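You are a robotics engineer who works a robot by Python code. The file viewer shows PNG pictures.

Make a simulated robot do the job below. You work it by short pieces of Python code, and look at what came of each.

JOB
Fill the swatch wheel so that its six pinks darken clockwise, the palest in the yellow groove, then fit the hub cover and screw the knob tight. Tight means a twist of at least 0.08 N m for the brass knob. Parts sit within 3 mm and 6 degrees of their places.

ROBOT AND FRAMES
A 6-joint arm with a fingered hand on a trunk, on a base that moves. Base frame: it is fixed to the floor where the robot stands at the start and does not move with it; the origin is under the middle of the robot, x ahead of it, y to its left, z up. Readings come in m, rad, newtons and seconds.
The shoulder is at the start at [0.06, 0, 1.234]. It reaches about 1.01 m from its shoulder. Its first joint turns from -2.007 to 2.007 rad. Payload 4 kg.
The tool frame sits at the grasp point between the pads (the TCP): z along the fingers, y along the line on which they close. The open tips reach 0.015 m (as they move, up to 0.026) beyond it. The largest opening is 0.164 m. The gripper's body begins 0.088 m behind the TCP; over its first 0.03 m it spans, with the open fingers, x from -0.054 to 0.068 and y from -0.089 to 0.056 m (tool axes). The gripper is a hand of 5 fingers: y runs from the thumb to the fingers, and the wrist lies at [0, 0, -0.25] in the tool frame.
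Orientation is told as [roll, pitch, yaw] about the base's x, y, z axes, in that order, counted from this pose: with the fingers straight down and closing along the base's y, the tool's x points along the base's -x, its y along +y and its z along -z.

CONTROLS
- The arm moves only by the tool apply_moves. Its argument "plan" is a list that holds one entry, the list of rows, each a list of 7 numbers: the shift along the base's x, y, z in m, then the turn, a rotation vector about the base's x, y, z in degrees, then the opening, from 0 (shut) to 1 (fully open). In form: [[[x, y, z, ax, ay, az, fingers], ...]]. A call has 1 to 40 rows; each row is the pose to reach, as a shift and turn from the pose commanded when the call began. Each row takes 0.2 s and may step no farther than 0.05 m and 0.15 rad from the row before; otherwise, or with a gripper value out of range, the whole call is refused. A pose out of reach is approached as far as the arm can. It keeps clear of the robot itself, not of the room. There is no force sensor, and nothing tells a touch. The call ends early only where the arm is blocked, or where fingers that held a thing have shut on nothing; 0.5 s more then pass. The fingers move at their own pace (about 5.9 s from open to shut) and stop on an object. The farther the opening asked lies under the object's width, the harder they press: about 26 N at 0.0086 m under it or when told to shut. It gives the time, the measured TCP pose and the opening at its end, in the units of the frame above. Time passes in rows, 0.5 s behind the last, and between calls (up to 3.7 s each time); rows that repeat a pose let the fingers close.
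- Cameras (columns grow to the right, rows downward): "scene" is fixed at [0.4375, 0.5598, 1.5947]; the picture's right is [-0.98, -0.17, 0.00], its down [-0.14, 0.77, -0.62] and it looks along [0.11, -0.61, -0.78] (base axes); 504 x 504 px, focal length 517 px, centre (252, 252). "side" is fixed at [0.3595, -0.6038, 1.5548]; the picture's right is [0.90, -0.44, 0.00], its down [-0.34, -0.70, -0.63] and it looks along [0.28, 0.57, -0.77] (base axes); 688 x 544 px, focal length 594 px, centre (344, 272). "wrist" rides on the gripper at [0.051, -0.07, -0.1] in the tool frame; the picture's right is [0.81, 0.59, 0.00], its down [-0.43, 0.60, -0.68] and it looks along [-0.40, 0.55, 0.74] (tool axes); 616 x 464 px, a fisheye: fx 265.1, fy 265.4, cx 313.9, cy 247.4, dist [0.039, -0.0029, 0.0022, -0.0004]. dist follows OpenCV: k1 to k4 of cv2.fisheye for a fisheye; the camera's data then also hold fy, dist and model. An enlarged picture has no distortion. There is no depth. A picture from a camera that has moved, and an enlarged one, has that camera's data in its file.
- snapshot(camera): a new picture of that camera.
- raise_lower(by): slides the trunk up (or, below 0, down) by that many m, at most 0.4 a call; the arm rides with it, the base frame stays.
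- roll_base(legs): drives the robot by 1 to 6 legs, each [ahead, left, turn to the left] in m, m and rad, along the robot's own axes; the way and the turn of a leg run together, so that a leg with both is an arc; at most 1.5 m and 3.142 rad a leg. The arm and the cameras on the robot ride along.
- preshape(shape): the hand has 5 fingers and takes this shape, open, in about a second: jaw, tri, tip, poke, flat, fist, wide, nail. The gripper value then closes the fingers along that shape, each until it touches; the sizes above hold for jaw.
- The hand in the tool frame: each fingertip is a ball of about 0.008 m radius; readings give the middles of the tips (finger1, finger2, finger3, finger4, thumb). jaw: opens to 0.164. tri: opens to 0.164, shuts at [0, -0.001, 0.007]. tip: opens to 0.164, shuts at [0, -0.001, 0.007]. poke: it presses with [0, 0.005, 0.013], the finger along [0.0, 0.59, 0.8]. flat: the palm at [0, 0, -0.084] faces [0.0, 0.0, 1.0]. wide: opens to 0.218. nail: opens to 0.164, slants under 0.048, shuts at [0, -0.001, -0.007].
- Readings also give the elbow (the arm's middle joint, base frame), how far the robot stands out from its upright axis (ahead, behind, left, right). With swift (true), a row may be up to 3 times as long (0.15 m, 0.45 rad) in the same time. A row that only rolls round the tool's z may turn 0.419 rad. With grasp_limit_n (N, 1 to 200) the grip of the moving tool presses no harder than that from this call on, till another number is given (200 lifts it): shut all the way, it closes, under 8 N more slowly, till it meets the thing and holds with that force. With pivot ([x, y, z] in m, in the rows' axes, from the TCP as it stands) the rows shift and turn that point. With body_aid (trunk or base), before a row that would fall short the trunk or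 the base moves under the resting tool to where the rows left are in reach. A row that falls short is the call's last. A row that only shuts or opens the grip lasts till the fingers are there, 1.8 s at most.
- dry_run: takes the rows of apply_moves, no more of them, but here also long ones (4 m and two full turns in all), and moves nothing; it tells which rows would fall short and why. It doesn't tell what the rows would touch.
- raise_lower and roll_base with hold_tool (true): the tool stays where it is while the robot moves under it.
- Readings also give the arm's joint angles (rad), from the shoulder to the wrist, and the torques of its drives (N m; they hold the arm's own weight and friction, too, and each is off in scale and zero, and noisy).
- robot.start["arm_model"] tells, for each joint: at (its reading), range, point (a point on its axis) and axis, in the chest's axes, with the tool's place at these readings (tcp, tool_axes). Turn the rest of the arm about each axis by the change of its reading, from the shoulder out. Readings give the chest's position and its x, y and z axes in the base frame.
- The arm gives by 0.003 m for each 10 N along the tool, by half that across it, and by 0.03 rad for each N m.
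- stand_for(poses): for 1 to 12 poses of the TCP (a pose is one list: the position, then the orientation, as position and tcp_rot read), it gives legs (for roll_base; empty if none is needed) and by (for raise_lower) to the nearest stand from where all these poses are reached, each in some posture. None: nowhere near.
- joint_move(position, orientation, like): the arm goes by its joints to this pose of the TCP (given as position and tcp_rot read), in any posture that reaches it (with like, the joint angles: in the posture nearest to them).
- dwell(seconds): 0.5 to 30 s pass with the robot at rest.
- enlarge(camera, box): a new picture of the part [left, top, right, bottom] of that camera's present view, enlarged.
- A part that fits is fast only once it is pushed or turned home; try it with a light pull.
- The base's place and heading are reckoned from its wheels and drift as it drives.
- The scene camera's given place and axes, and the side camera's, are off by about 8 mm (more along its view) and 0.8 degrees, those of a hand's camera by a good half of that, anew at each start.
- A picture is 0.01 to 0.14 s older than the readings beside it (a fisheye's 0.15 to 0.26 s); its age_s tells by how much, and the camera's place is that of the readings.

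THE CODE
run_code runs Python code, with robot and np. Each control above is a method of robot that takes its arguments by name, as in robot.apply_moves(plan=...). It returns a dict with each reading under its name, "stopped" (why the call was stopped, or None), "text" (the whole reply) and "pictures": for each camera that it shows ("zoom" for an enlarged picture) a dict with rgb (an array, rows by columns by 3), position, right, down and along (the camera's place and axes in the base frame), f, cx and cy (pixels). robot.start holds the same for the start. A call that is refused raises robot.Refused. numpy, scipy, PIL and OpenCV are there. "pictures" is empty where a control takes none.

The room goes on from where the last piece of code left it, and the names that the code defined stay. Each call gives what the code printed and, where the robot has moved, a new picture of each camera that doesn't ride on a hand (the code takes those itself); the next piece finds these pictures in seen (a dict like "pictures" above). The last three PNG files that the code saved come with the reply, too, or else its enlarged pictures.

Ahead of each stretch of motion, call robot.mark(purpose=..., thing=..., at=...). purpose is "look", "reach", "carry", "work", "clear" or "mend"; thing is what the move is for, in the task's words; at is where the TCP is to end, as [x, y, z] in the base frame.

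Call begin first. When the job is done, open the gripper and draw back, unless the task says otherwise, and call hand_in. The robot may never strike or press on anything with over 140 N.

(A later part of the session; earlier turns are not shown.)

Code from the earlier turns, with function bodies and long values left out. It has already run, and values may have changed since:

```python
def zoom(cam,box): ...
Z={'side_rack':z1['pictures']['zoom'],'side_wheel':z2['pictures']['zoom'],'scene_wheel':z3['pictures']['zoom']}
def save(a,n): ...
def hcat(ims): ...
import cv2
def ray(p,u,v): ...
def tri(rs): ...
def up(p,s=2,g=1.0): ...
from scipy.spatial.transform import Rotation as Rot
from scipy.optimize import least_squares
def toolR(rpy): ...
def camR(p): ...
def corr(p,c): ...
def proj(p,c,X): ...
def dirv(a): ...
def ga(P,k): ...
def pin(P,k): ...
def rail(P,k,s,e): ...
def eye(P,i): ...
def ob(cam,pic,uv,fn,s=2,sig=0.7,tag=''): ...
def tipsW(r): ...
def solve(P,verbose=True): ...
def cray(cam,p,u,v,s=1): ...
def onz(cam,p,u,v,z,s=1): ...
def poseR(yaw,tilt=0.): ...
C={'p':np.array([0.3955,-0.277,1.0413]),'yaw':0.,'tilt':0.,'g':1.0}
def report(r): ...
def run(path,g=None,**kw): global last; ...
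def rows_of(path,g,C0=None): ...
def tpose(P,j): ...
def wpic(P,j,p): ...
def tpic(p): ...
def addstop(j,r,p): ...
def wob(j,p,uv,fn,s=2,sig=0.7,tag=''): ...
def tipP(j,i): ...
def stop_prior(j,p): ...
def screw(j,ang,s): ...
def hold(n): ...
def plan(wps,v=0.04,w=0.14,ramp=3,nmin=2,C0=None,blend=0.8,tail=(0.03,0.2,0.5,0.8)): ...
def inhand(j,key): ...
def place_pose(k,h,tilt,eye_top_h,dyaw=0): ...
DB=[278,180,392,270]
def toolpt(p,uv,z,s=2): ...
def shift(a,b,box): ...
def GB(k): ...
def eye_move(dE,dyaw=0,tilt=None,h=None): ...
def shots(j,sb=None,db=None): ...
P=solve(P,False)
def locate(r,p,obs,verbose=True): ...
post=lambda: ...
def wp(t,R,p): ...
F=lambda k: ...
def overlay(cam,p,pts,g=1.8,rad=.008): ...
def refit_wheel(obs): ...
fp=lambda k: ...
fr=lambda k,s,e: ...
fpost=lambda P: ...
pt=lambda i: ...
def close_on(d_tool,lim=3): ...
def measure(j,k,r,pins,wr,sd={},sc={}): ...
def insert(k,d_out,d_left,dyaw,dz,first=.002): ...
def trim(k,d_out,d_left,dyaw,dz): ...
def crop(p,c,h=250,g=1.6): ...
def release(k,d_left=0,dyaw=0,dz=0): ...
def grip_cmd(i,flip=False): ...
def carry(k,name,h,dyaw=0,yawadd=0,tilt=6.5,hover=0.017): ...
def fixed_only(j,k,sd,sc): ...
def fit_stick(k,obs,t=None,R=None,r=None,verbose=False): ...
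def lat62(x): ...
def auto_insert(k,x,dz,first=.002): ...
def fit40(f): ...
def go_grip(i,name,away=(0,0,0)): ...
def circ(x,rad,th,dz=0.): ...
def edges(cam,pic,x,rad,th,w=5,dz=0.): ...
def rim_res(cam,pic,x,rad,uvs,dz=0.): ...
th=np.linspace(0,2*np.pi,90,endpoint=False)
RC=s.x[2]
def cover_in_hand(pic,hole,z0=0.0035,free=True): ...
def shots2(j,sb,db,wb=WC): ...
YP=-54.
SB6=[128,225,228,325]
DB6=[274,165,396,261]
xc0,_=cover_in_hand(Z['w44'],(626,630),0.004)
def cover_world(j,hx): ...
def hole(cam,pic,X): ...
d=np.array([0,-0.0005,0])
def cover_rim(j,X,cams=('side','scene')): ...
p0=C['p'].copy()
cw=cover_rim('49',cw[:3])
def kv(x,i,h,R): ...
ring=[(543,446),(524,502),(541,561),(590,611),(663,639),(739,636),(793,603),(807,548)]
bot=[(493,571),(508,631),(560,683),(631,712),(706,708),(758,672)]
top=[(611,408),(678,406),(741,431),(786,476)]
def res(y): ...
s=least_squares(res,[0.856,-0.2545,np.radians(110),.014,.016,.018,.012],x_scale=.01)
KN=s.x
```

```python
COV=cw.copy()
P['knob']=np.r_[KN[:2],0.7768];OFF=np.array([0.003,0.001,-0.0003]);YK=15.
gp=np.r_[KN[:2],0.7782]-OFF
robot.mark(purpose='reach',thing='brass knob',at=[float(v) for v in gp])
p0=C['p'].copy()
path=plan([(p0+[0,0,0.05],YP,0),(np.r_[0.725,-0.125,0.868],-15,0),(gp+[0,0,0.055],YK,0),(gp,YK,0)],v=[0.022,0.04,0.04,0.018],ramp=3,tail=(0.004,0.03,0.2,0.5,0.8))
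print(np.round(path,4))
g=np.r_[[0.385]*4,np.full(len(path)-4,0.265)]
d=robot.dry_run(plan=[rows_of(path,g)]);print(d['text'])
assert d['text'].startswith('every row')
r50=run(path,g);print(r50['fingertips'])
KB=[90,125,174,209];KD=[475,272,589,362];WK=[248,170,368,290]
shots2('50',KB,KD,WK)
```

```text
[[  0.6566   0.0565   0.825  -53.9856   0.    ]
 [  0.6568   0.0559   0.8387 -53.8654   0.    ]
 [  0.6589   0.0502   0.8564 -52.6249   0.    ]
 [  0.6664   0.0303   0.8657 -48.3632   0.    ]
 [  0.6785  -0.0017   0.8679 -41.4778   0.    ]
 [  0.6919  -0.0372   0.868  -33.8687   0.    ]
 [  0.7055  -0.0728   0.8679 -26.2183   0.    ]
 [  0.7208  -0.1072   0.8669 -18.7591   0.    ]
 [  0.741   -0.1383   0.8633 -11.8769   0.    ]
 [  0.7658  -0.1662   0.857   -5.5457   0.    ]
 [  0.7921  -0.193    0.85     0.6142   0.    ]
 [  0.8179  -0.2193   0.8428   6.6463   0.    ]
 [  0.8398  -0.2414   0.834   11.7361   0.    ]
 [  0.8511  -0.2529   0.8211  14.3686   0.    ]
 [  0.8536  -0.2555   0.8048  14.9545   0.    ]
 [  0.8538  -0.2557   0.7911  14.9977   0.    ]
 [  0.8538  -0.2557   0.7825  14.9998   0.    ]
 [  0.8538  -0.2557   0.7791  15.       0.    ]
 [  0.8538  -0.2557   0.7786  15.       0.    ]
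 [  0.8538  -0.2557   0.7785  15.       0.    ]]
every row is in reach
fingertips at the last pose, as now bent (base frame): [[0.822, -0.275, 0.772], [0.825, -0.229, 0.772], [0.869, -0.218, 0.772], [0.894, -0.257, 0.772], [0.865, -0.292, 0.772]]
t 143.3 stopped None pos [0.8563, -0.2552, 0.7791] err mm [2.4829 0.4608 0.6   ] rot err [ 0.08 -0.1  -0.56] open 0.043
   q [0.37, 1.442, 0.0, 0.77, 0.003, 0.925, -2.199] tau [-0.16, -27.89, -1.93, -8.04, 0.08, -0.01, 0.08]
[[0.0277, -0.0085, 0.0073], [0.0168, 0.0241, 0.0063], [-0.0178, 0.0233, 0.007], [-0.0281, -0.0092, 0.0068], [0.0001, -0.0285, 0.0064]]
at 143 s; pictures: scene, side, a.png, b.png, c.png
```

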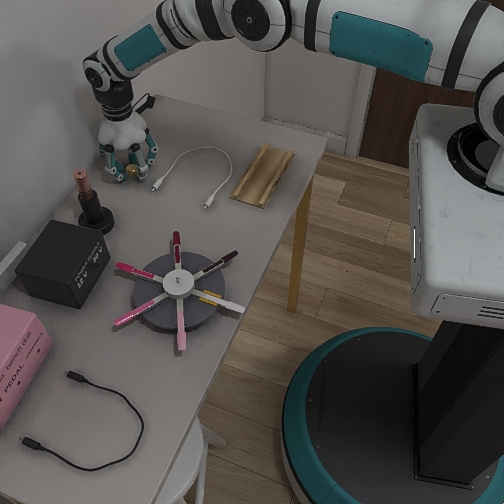

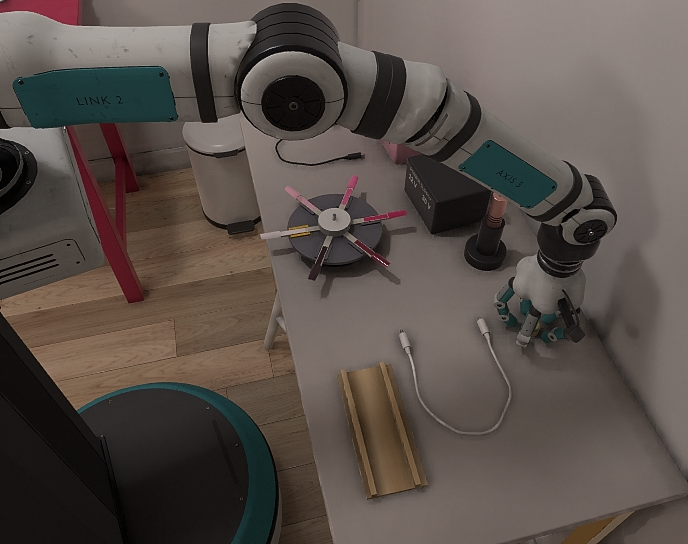

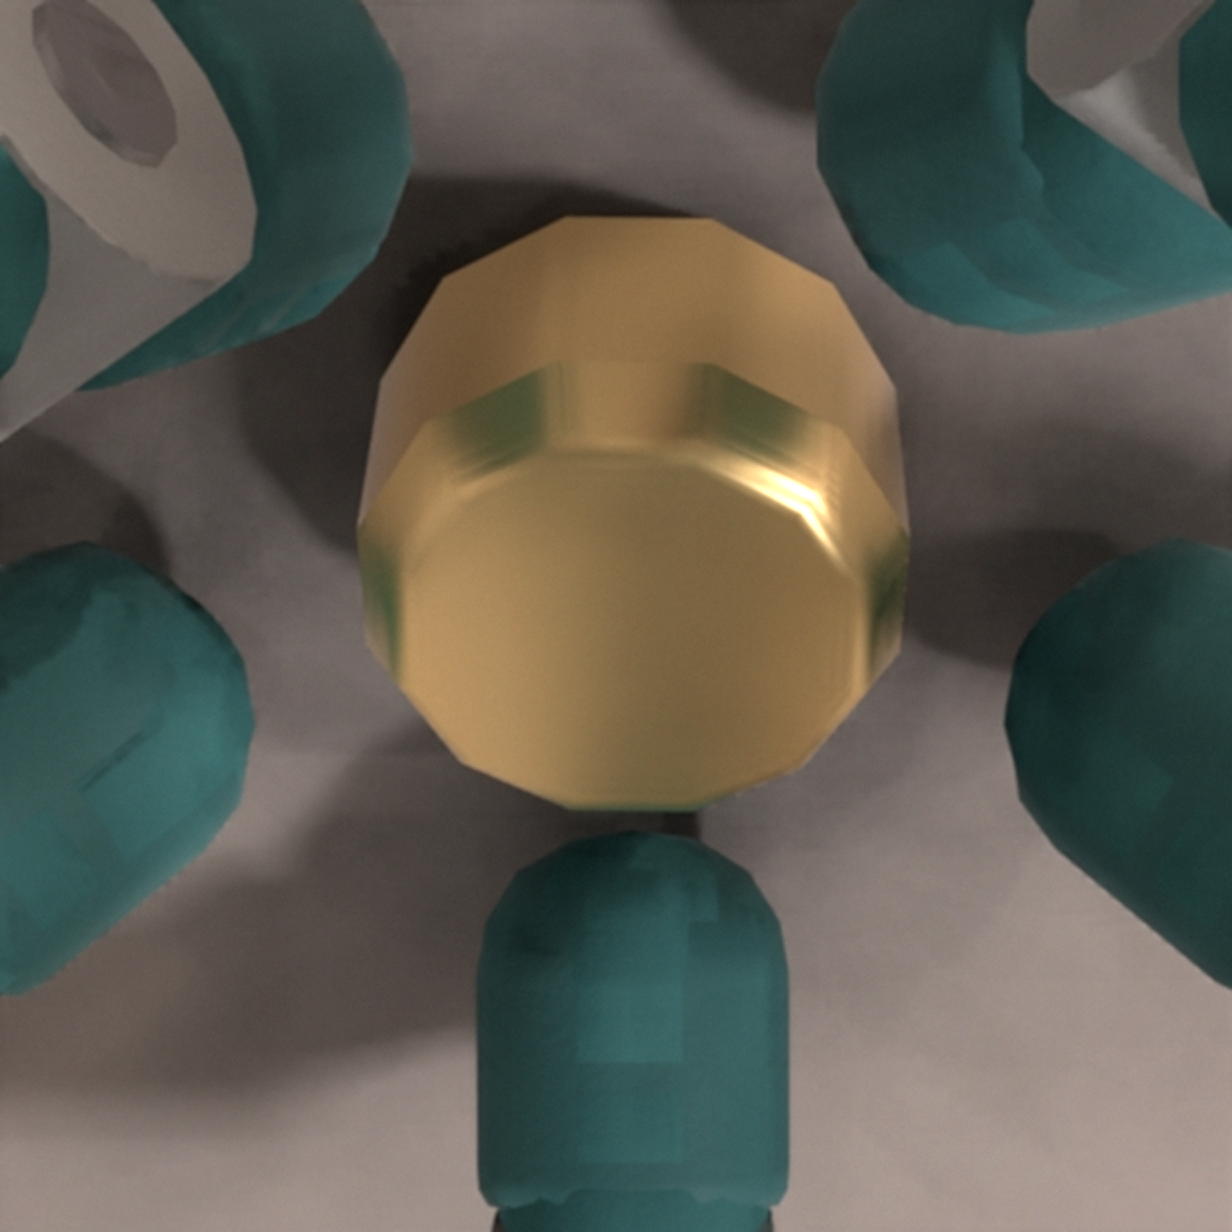

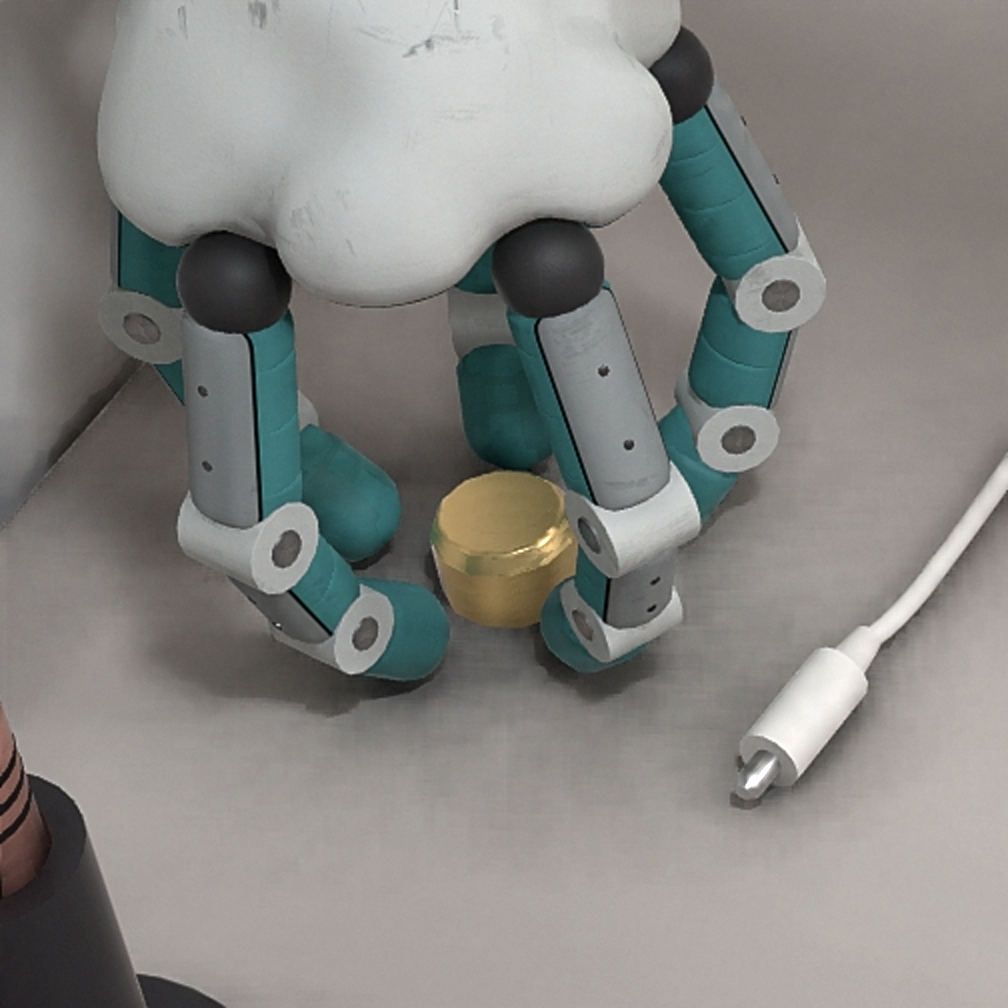

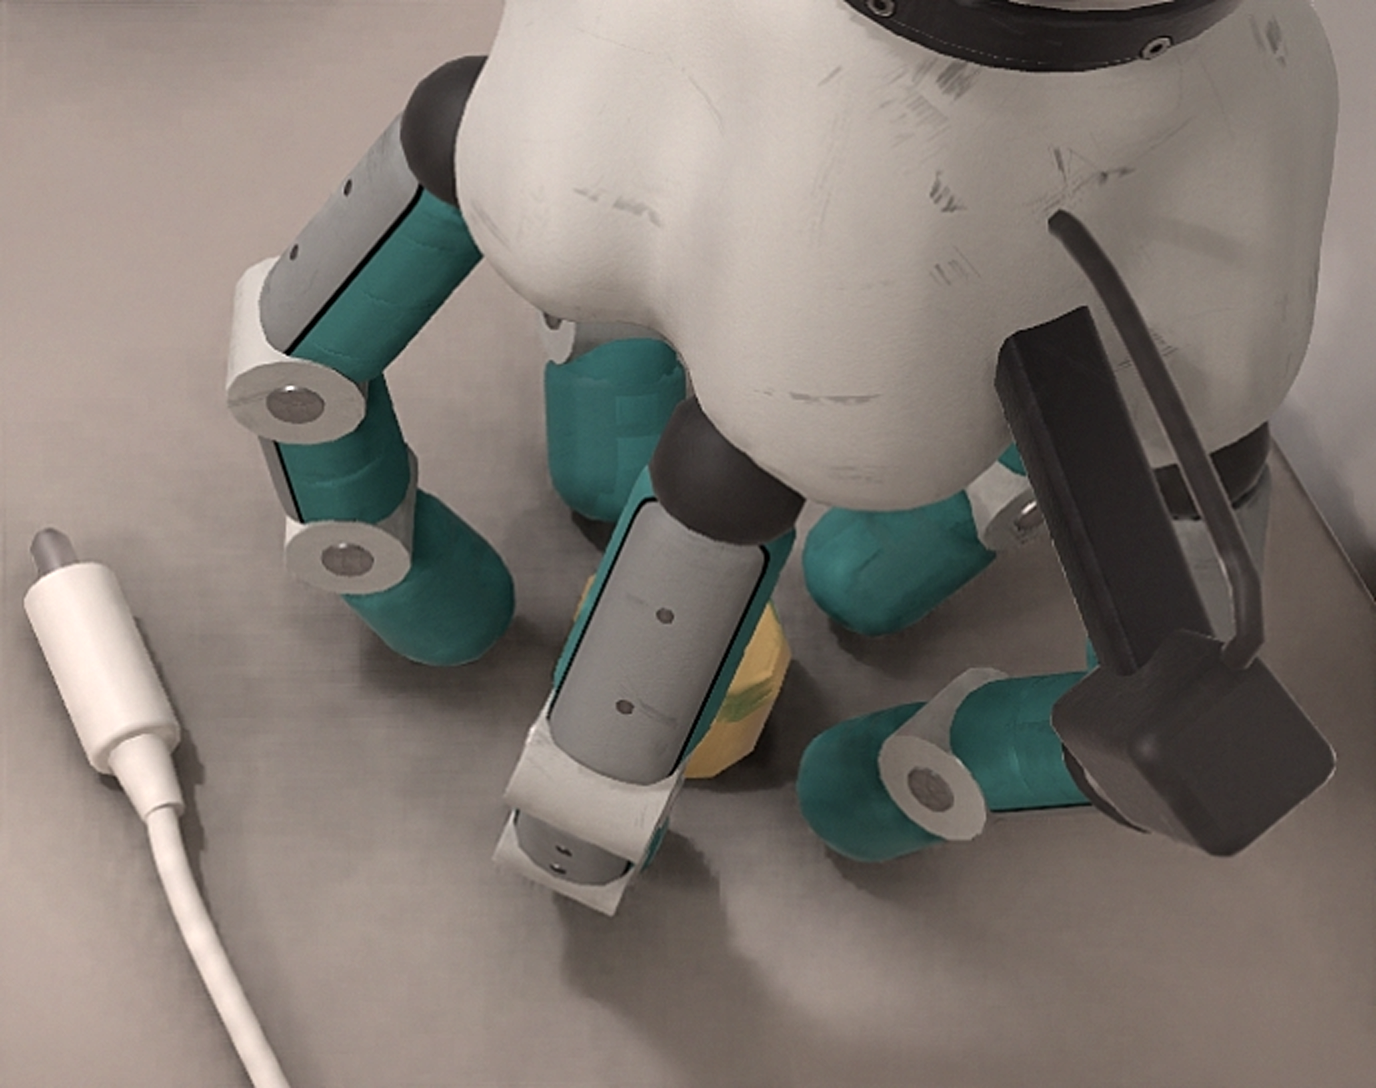

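```python
KR,KH1,KH,KR2=0.01398,0.0128,0.0157,0.0125
def kpts(x,idx,h,R,sgn=1):
    # x: bottom centre, tilt(2), phase ; sgn=-1 in the tool frame (z down)
    a=x[5]+np.radians(30)*np.asarray(idx)
    return x[:3]+np.stack([R*np.cos(a),R*np.sin(a),0*a+sgn*h],-1)@Rot.from_rotvec([x[3],x[4],0]).as_matrix().T
def kres(cam,pic,x,obs,sgn):
    out=[]
    for key,(h,R) in dict(bot=(0,KR),ring=(KH1,KR),top=(KH,KR2)).items():
        if key in obs:
            uv=proj(pic,P[cam],kpts(x,np.arange(12),h,R,sgn))
            for o in np.array(obs[key])/2: d=uv-o;out.append(d[np.linalg.norm(d,axis=1).argmin()])
    return np.concatenate(out)
def knob_in_hand(pic,obs,z0=0.018,ts=0.02):
    best=min((least_squares(lambda y:np.r_[kres('wrist',tpic(pic),y,obs,-1),y[3:5]/ts],np.r_[0,0,z0,0,0,np.radians(a)],x_scale=.01) for a in range(0,30,5)),key=lambda s:s.cost);x=best.x
    print('knob bottom in hand',x[:3]*1000,'tilt',np.degrees(x[3:5]),'phase',np.degrees(x[5])%30,'res',np.abs(best.fun).max());return x
xk=knob_in_hand(Z['w50'],dict(bot=[(380,381),(443,277),(567,216),(712,219),(833,284),(895,388)],ring=[(429,423),(558,362),(708,364),(837,427)],top=[(464,764),(569,810),(696,810),(803,767)]))
```

```text
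knob bottom in hand [ 0.0471 -0.2793 17.5372] tilt [-0.2469  0.3769] phase 21.96918405946882 res 2.9297975430915812
at 143 s; pictures: none, as the robot has not moved
```

```python
q=np.r_[C['p']+[0,0,-0.0006],C['yaw'],0]
r51=run(np.array([q,q,q]),0.0,grasp_limit_n=14);print(r51['fingertips'])
shots2('51',KB,KD,WK)
Z['scP']=zoom('scene',[136,240,220,324]);Z['sdP']=zoom('side',DB);save(up(Z['scP'],2,1.4),'b.png');save(up(Z['sdP'],2,1.4),'c.png')
```

```text
t 145.8 stopped None pos [0.8552, -0.2543, 0.7772] err mm [ 1.3829  1.3608 -0.7   ] rot err [ 0.08 -0.1  -0.56] open 0.0237
   q [0.37, 1.44, 0.0, 0.775, 0.003, 0.922, -2.197] tau [-0.57, -27.53, -1.9, -8.0, 0.08, -0.04, 0.11]
[[0.0185, -0.0056, 0.0053], [0.0107, 0.0151, 0.0056], [-0.0097, 0.0137, 0.0063], [-0.0177, -0.006, 0.0062], [0.0001, -0.019, 0.0056]]
at 146 s; pictures: scene, side, a.png, b.png, c.png
```

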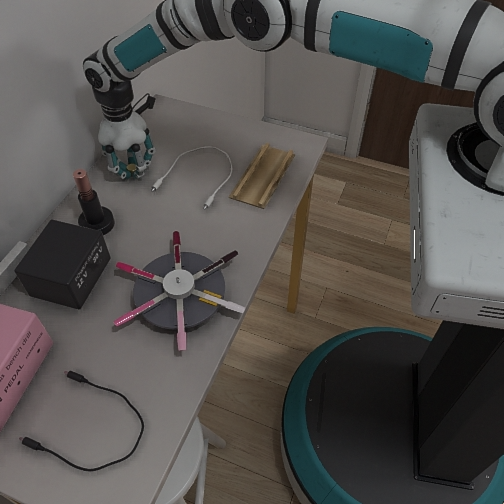

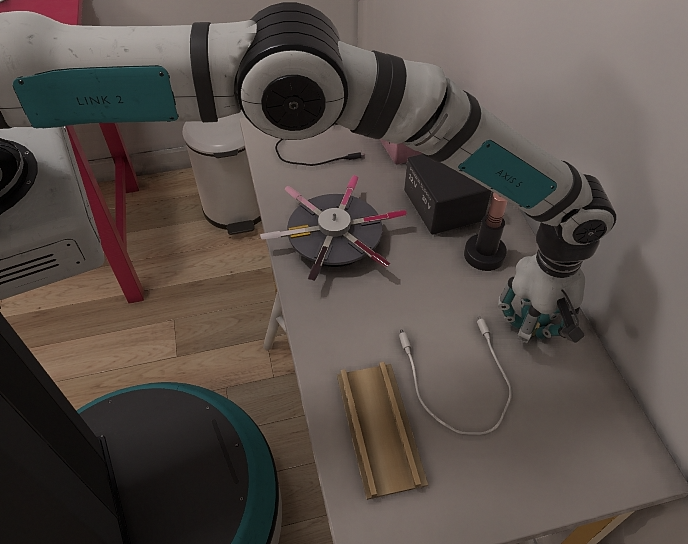

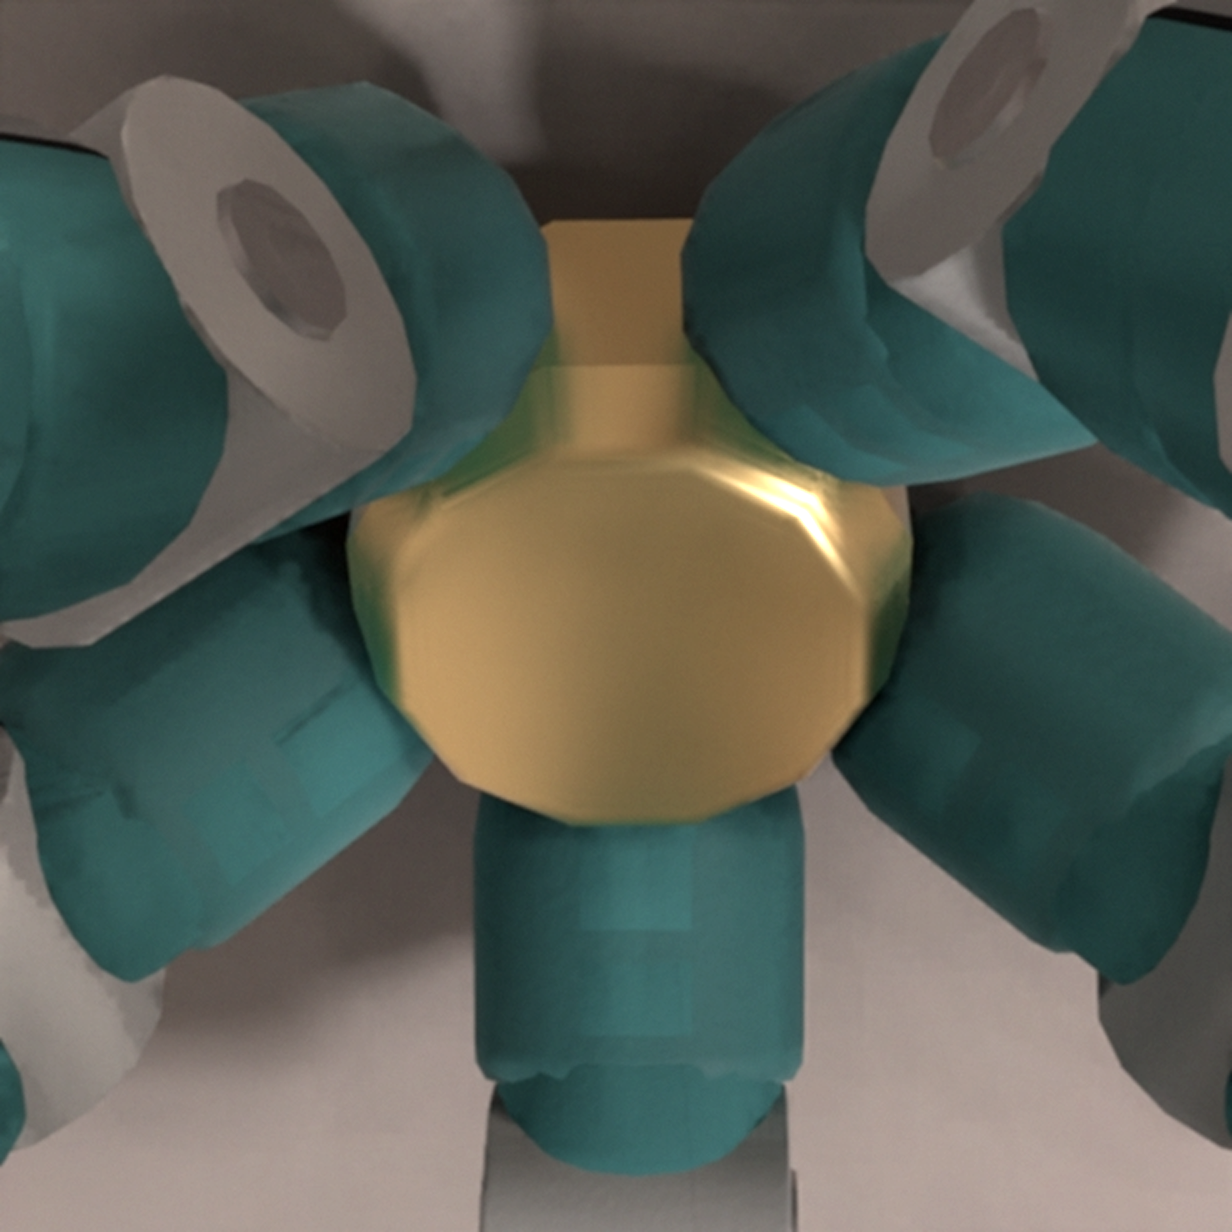

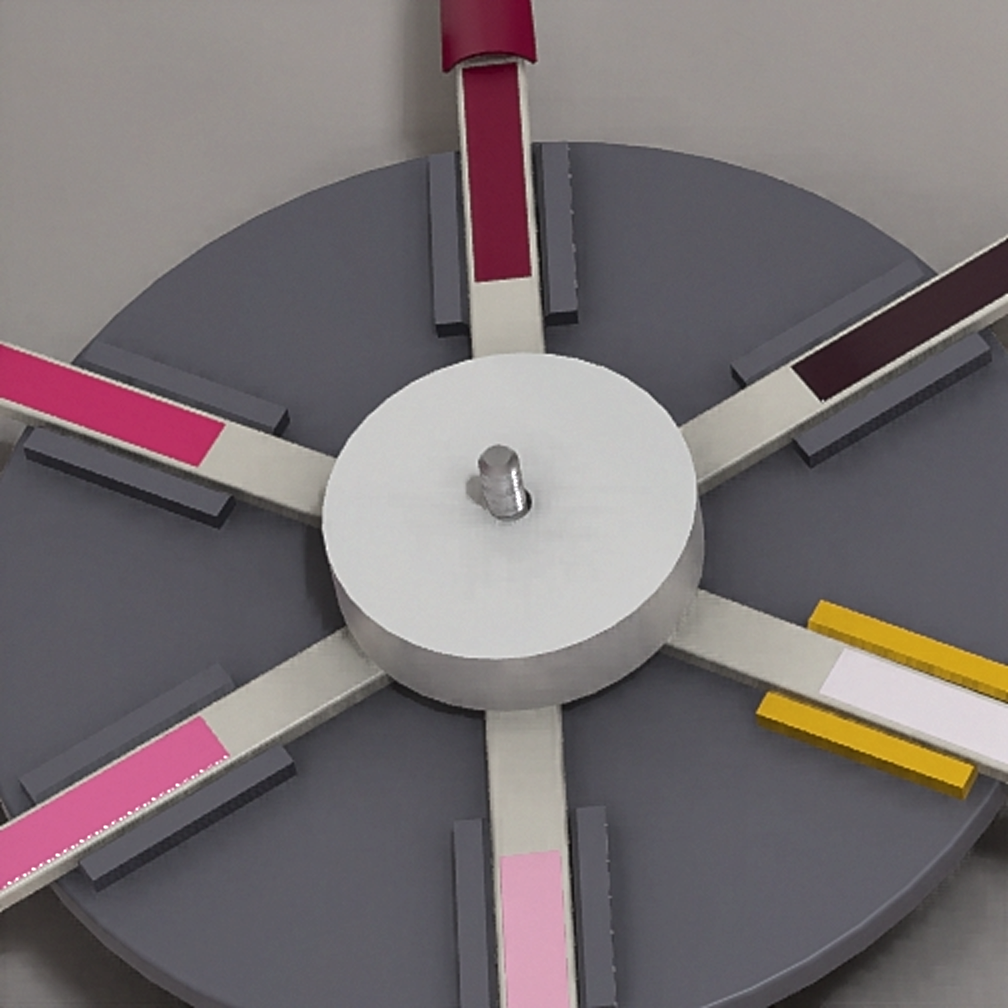

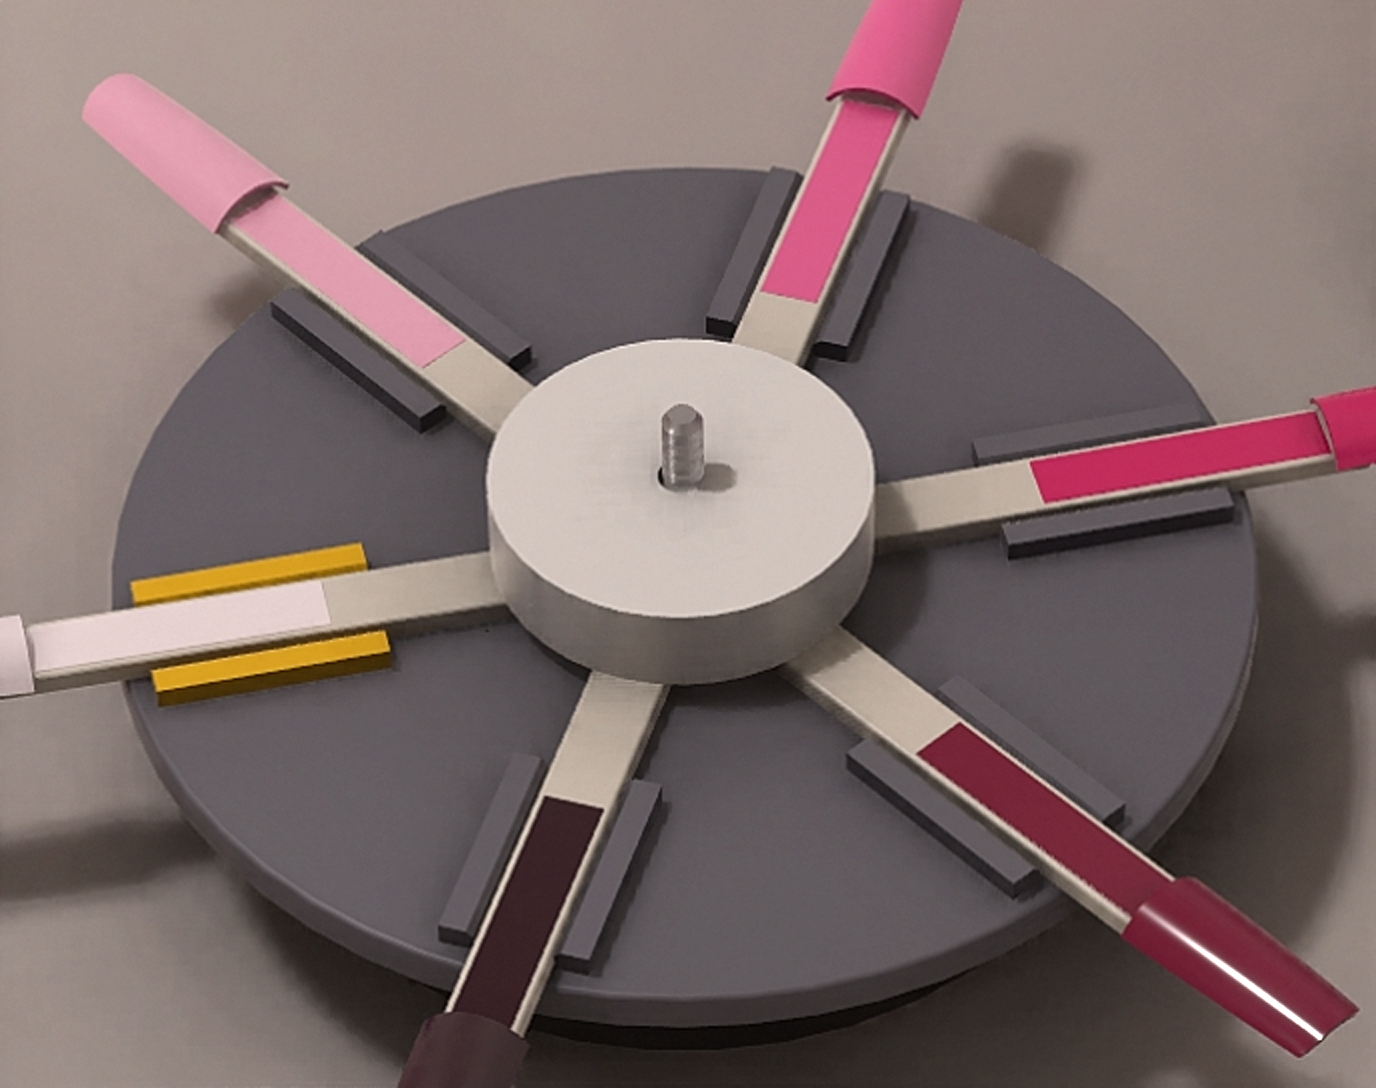

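```python
xk=knob_in_hand(Z['w51'],dict(bot=[(553,221)],ring=[(545,367),(697,365),(347,538),(913,534)],top=[(461,780),(570,825),(700,824),(806,776)]))
pt,e=tri([cray('side',Z['sdP'],682,415,2),cray('scene',Z['scP'],497,458,2)]);print('post',(pt-post())*1000,e)
OFFP=np.array([0.003,0.0008,0.0003]);Y0=84.
tp_=post()+[0,0,0.003+xk[2]]-OFFP
robot.mark(purpose='carry',thing='brass knob',at=[float(v) for v in post()+[0,0,0.008]])
p0=C['p'].copy()
path=plan([(p0+[0,0,0.06],YK,0),(np.r_[0.725,-0.125,0.874],50,0),(tp_+[0,0,0.03],Y0,0),(tp_,Y0,0)],v=[0.025,0.04,0.04,0.015],ramp=3,tail=(0.004,0.03,0.2,0.5,0.8))
d=robot.dry_run(plan=[rows_of(path,0)]);print(d['text'],len(path))
assert d['text'].startswith('every row')
r52=run(path,0.0);print(r52['text'])
SB7=[140,240,210,310];DB7=[294,180,376,245];WK2=[218,120,398,300]
shots2('52',SB7,DB7,WK2)
```

```text
knob bottom in hand [ 0.5909 -1.2672 15.1651] tilt [-0.9191 -0.1648] phase 20.478395112602197 res 2.551200960925655
post [ 0.183   0.1782 -0.6453] [0.0, 0.0]
every row is in reach
fingertips at the last pose, as now bent (base frame): [[0.662, 0.038, 0.839], [0.642, 0.048, 0.839], [0.645, 0.069, 0.839], [0.666, 0.074, 0.839], [0.677, 0.055, 0.839]] 19
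t 150.2 stopped None pos [0.6569, 0.0594, 0.8442] err mm [ 0.053   3.1831 -0.9162] rot err [-0.01 -0.11 -0.41] open 0.0237
   q [-0.126, 0.778, 0.0, 1.988, 0.0, 0.372, -2.906] tau [0.43, -19.32, -1.89, -4.93, 0.09, -0.07, -0.01]
time_s: 150.2
position: [0.6569, 0.0594, 0.8442]
tcp_rot: [-0.002, 0.0, 1.459]
opening: 0.0237
shape: jaw
fingertips: [[0.0182, -0.006, 0.0058], [0.0107, 0.0151, 0.0056], [-0.0097, 0.0137, 0.0063], [-0.0177, -0.006, 0.0062], [0.0001, -0.019, 0.0056]]
joint angles: [-0.126, 0.778, 0.0, 1.988, 0.0, 0.372, -2.906]
joint torques: [0.43, -19.32, -1.89, -4.93, 0.09, -0.07, -0.01]
elbow: [0.4719, 0.036, 1.458]
joints allow a turn about the tool's z of: [5.934, 0.0]
trunk travel left (down, up): [-0.762, 0.228]
robot x, y, heading: [0.1376, 0.0032, -0.006]
stands out: [0.608, 0.329, 0.308, 0.308]
chest position: [0.1425, 0.0028, 1.2344]
chest axes: [[1.0, -0.0026, -0.0017], [0.0026, 1.0, -0.0011], [0.0017, 0.0011, 1.0]]
at 150 s; pictures: scene, side, a.png, b.png, c.png
```

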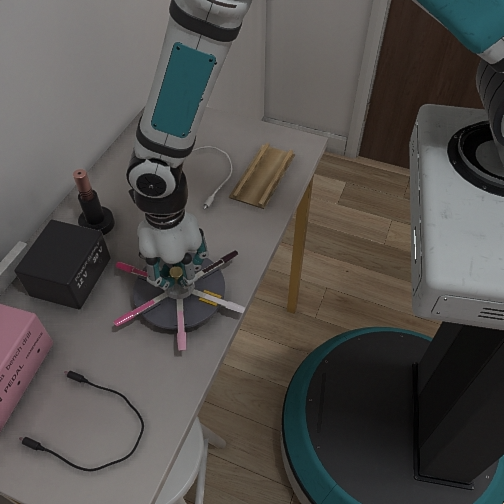

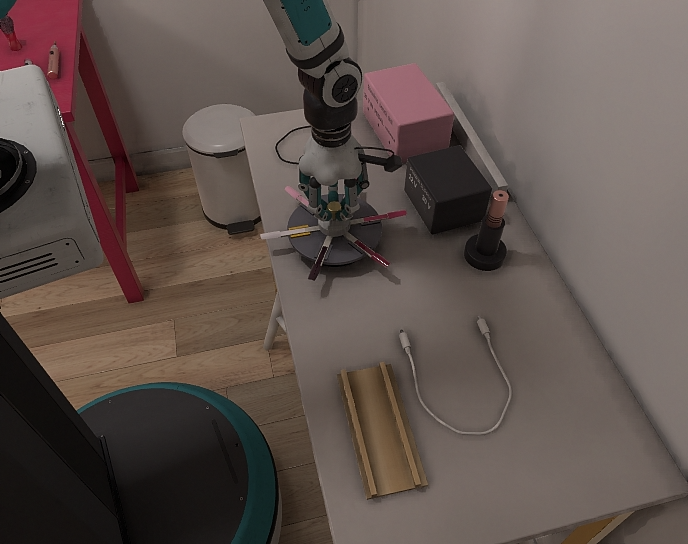

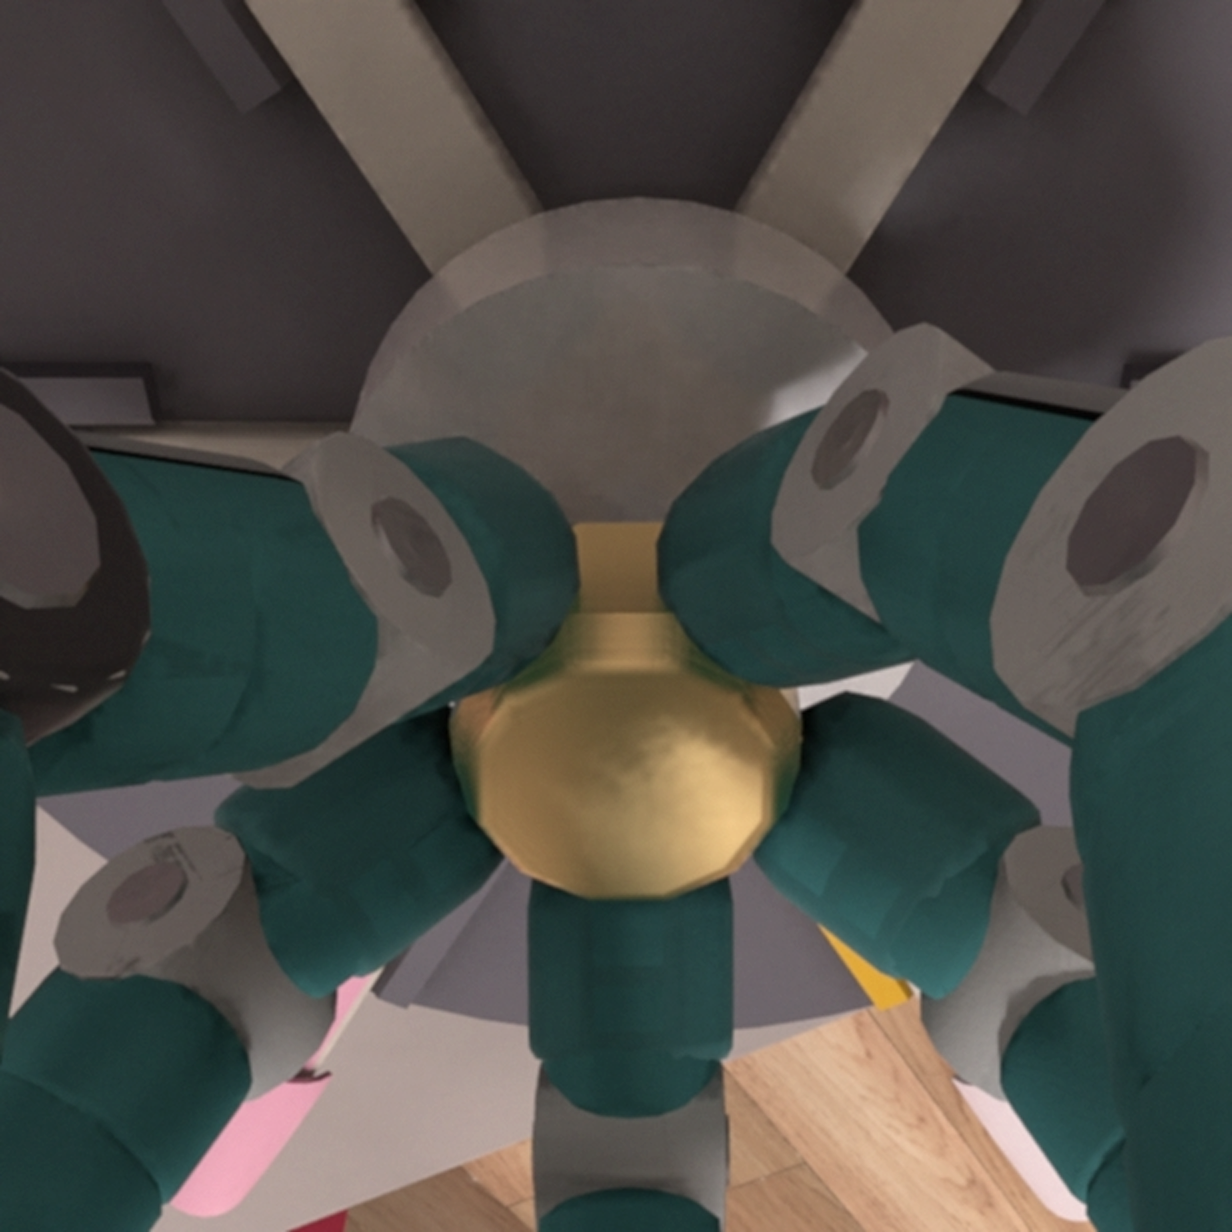

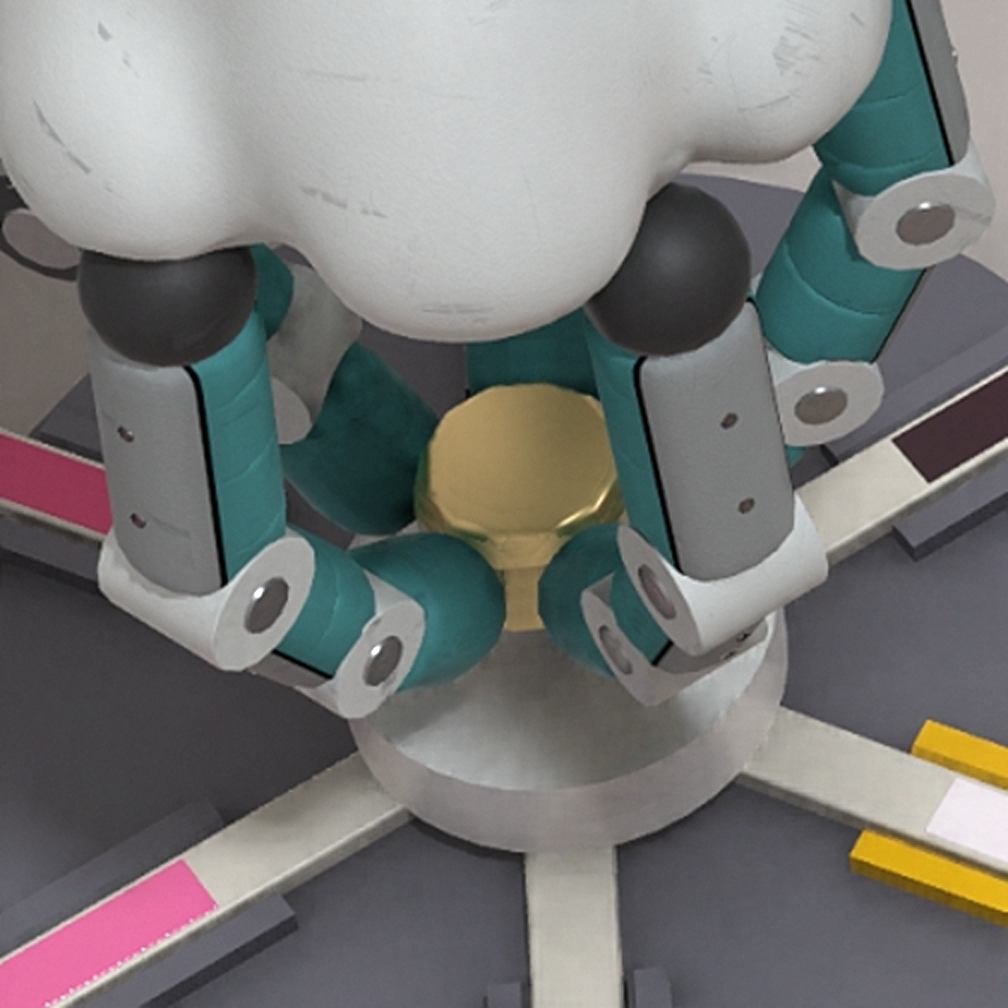

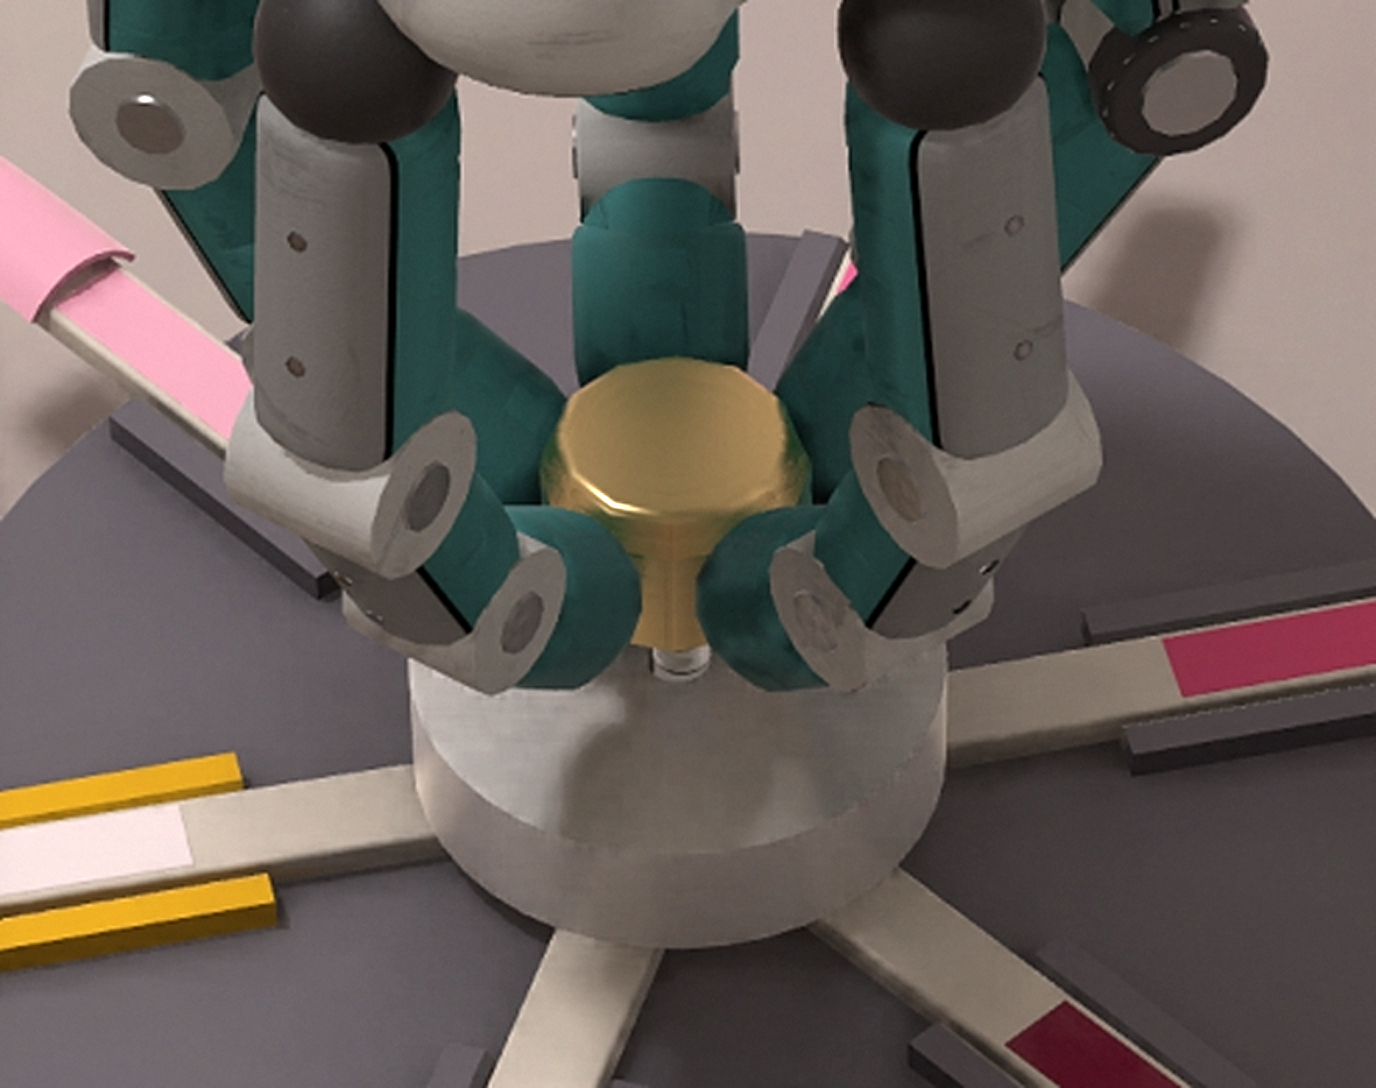

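```python
def kdraw(cam,pic,x,sgn=1,g=1.6):
    im=up(pic,2,g)
    for h,R,c in ((0,KR,(255,0,0)),(KH1,KR,(0,255,0)),(KH,KR2,(0,0,255))):
        for u in proj(pic,P[cam],kpts(x,np.arange(12),h,R,sgn))*2: cv2.circle(im,tuple(np.round(u).astype(int)),2,c,-1)
    return im
PT=post()+[0.0001,0.0001,-0.0003]
def knob_world(j,sd,sc,X0=None):
    X0=np.r_[PT[:2],C['p'][2]-0.015] if X0 is None else X0
    f=lambda y:np.r_[kres('side',Z['side'+j],y,sd,1) if sd else [],kres('scene',Z['scene'+j],y,sc,1) if sc else [],y[3:5]/.01]
    best=min((least_squares(f,np.r_[X0,0,0,np.radians(a)],x_scale=.01) for a in range(0,30,5)),key=lambda s:s.cost);x=best.x
    print('knob bottom - post top',(x[:3]-PT)*1000,'above cover',(x[2]-COV[2])*1000,'tilt',np.degrees(x[3:5]),'phase',np.degrees(x[5])%30,'res',np.abs(best.fun).max(),'knob-cmd',(x[:3]-C['p'])*1000)
    return x
kw=knob_world('52',dict(top=[(569,398),(617,366),(679,356),(740,368),(781,402)],ring=[(541,463),(812,467)],bot=[(668,650)]),dict(top=[(450,408),(493,386),(546,384),(591,400)],bot=[(510,630)]))
save(kdraw('side',Z['side52'],kw)[300:720,460:900].repeat(2,0).repeat(2,1),'a.png');save(kdraw('scene',Z['scene52'],kw)[330:700,350:720].repeat(2,0).repeat(2,1),'b.png')
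```

```text
knob bottom - post top [-0.0458  0.4112  2.6368] above cover 14.880963639960942 tilt [ 0.198  -0.3975] phase 1.906540298081154 res 1.945548251443313 knob-cmd [  3.0542   1.3112 -15.5283]
at 150 s; pictures: a.png, b.png
```

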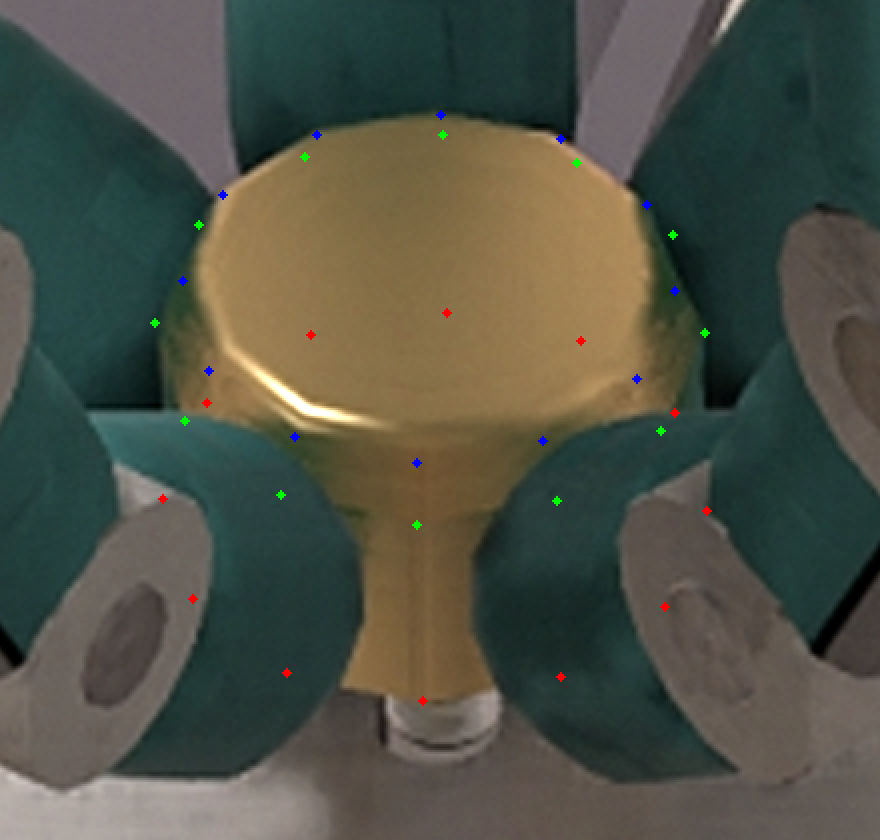

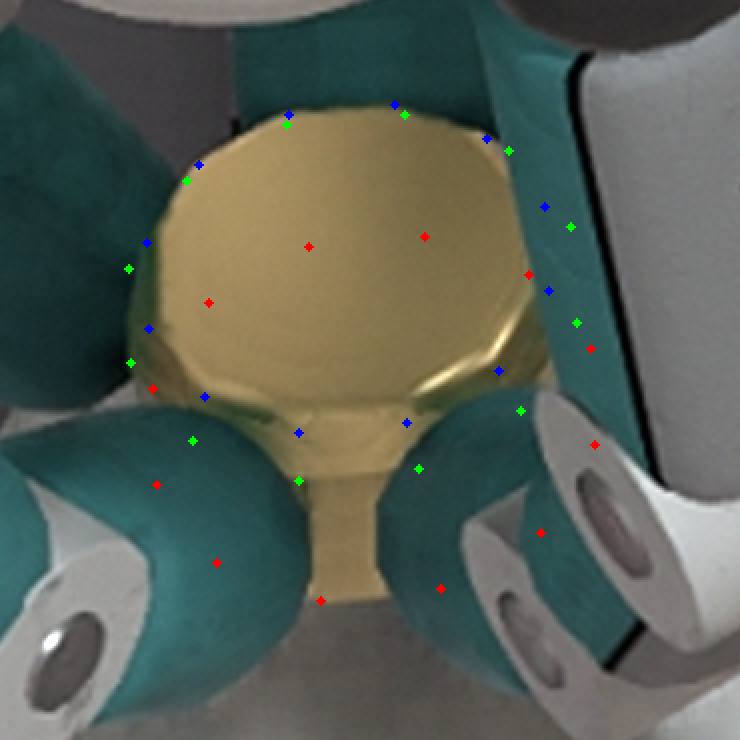

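```python
p0=C['p'].copy();d=np.array([0,-0.0003,0])
r53=run(plan([(p0+d+[0,0,-0.001],Y0,0),(p0+d+[0,0,-0.008],Y0,0)],v=0.002,ramp=2,tail=(0.05,0.5),blend=0.3),0.0)
shots2('53',SB7,DB7,WK2)
def track(j0,j1,X):
    rs=[]
    for cam,r_ in (('side',70),('scene',55)):
        a=Z[cam+j0];b=Z[cam+j1];u=proj(a,P[cam],X);u0,v0=np.round(u).astype(int)
        A=cv2.GaussianBlur(a['rgb'],(0,0),1);B=cv2.GaussianBlur(b['rgb'],(0,0),1)
        m=cv2.matchTemplate(B,A[v0-r_:v0+r_,u0-r_:u0+r_],cv2.TM_CCOEFF_NORMED);i,k=np.unravel_index(m.argmax(),m.shape)
        sp=lambda l,c,r:0.5*(l-r)/(l-2*c+r)
        du=np.array([k+sp(*m[i,k-1:k+2])+r_-u0,i+sp(*m[i-1:i+2,k])+r_-v0]);rs.append(cray(cam,b,*(u+du)))
    return tri(rs)[0]-X
dk=track('52','53',kw[:3]+[0,0,0.012]);print('moved',dk*1000,'knob-post',(kw[:3]+dk-PT)*1000,'above cover',(kw[2]+dk[2]-COV[2])*1000)
```

```text
t 151.5 stopped None pos [0.6573, 0.0582, 0.8359] err mm [ 0.453   2.2831 -1.2162] rot err [-0.01 -0.11 -0.41] open 0.0244
   q [-0.122, 0.799, 0.0, 1.979, 0.002, 0.36, -2.909] tau [0.74, -20.11, -1.97, -4.44, 0.08, -0.1, 0.0]
moved [ 0.1796 -1.181  -8.3702] knob-post [ 0.1338 -0.7698 -5.7334] above cover 6.510781755556638
at 152 s; pictures: scene, side, a.png, b.png, c.png
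```

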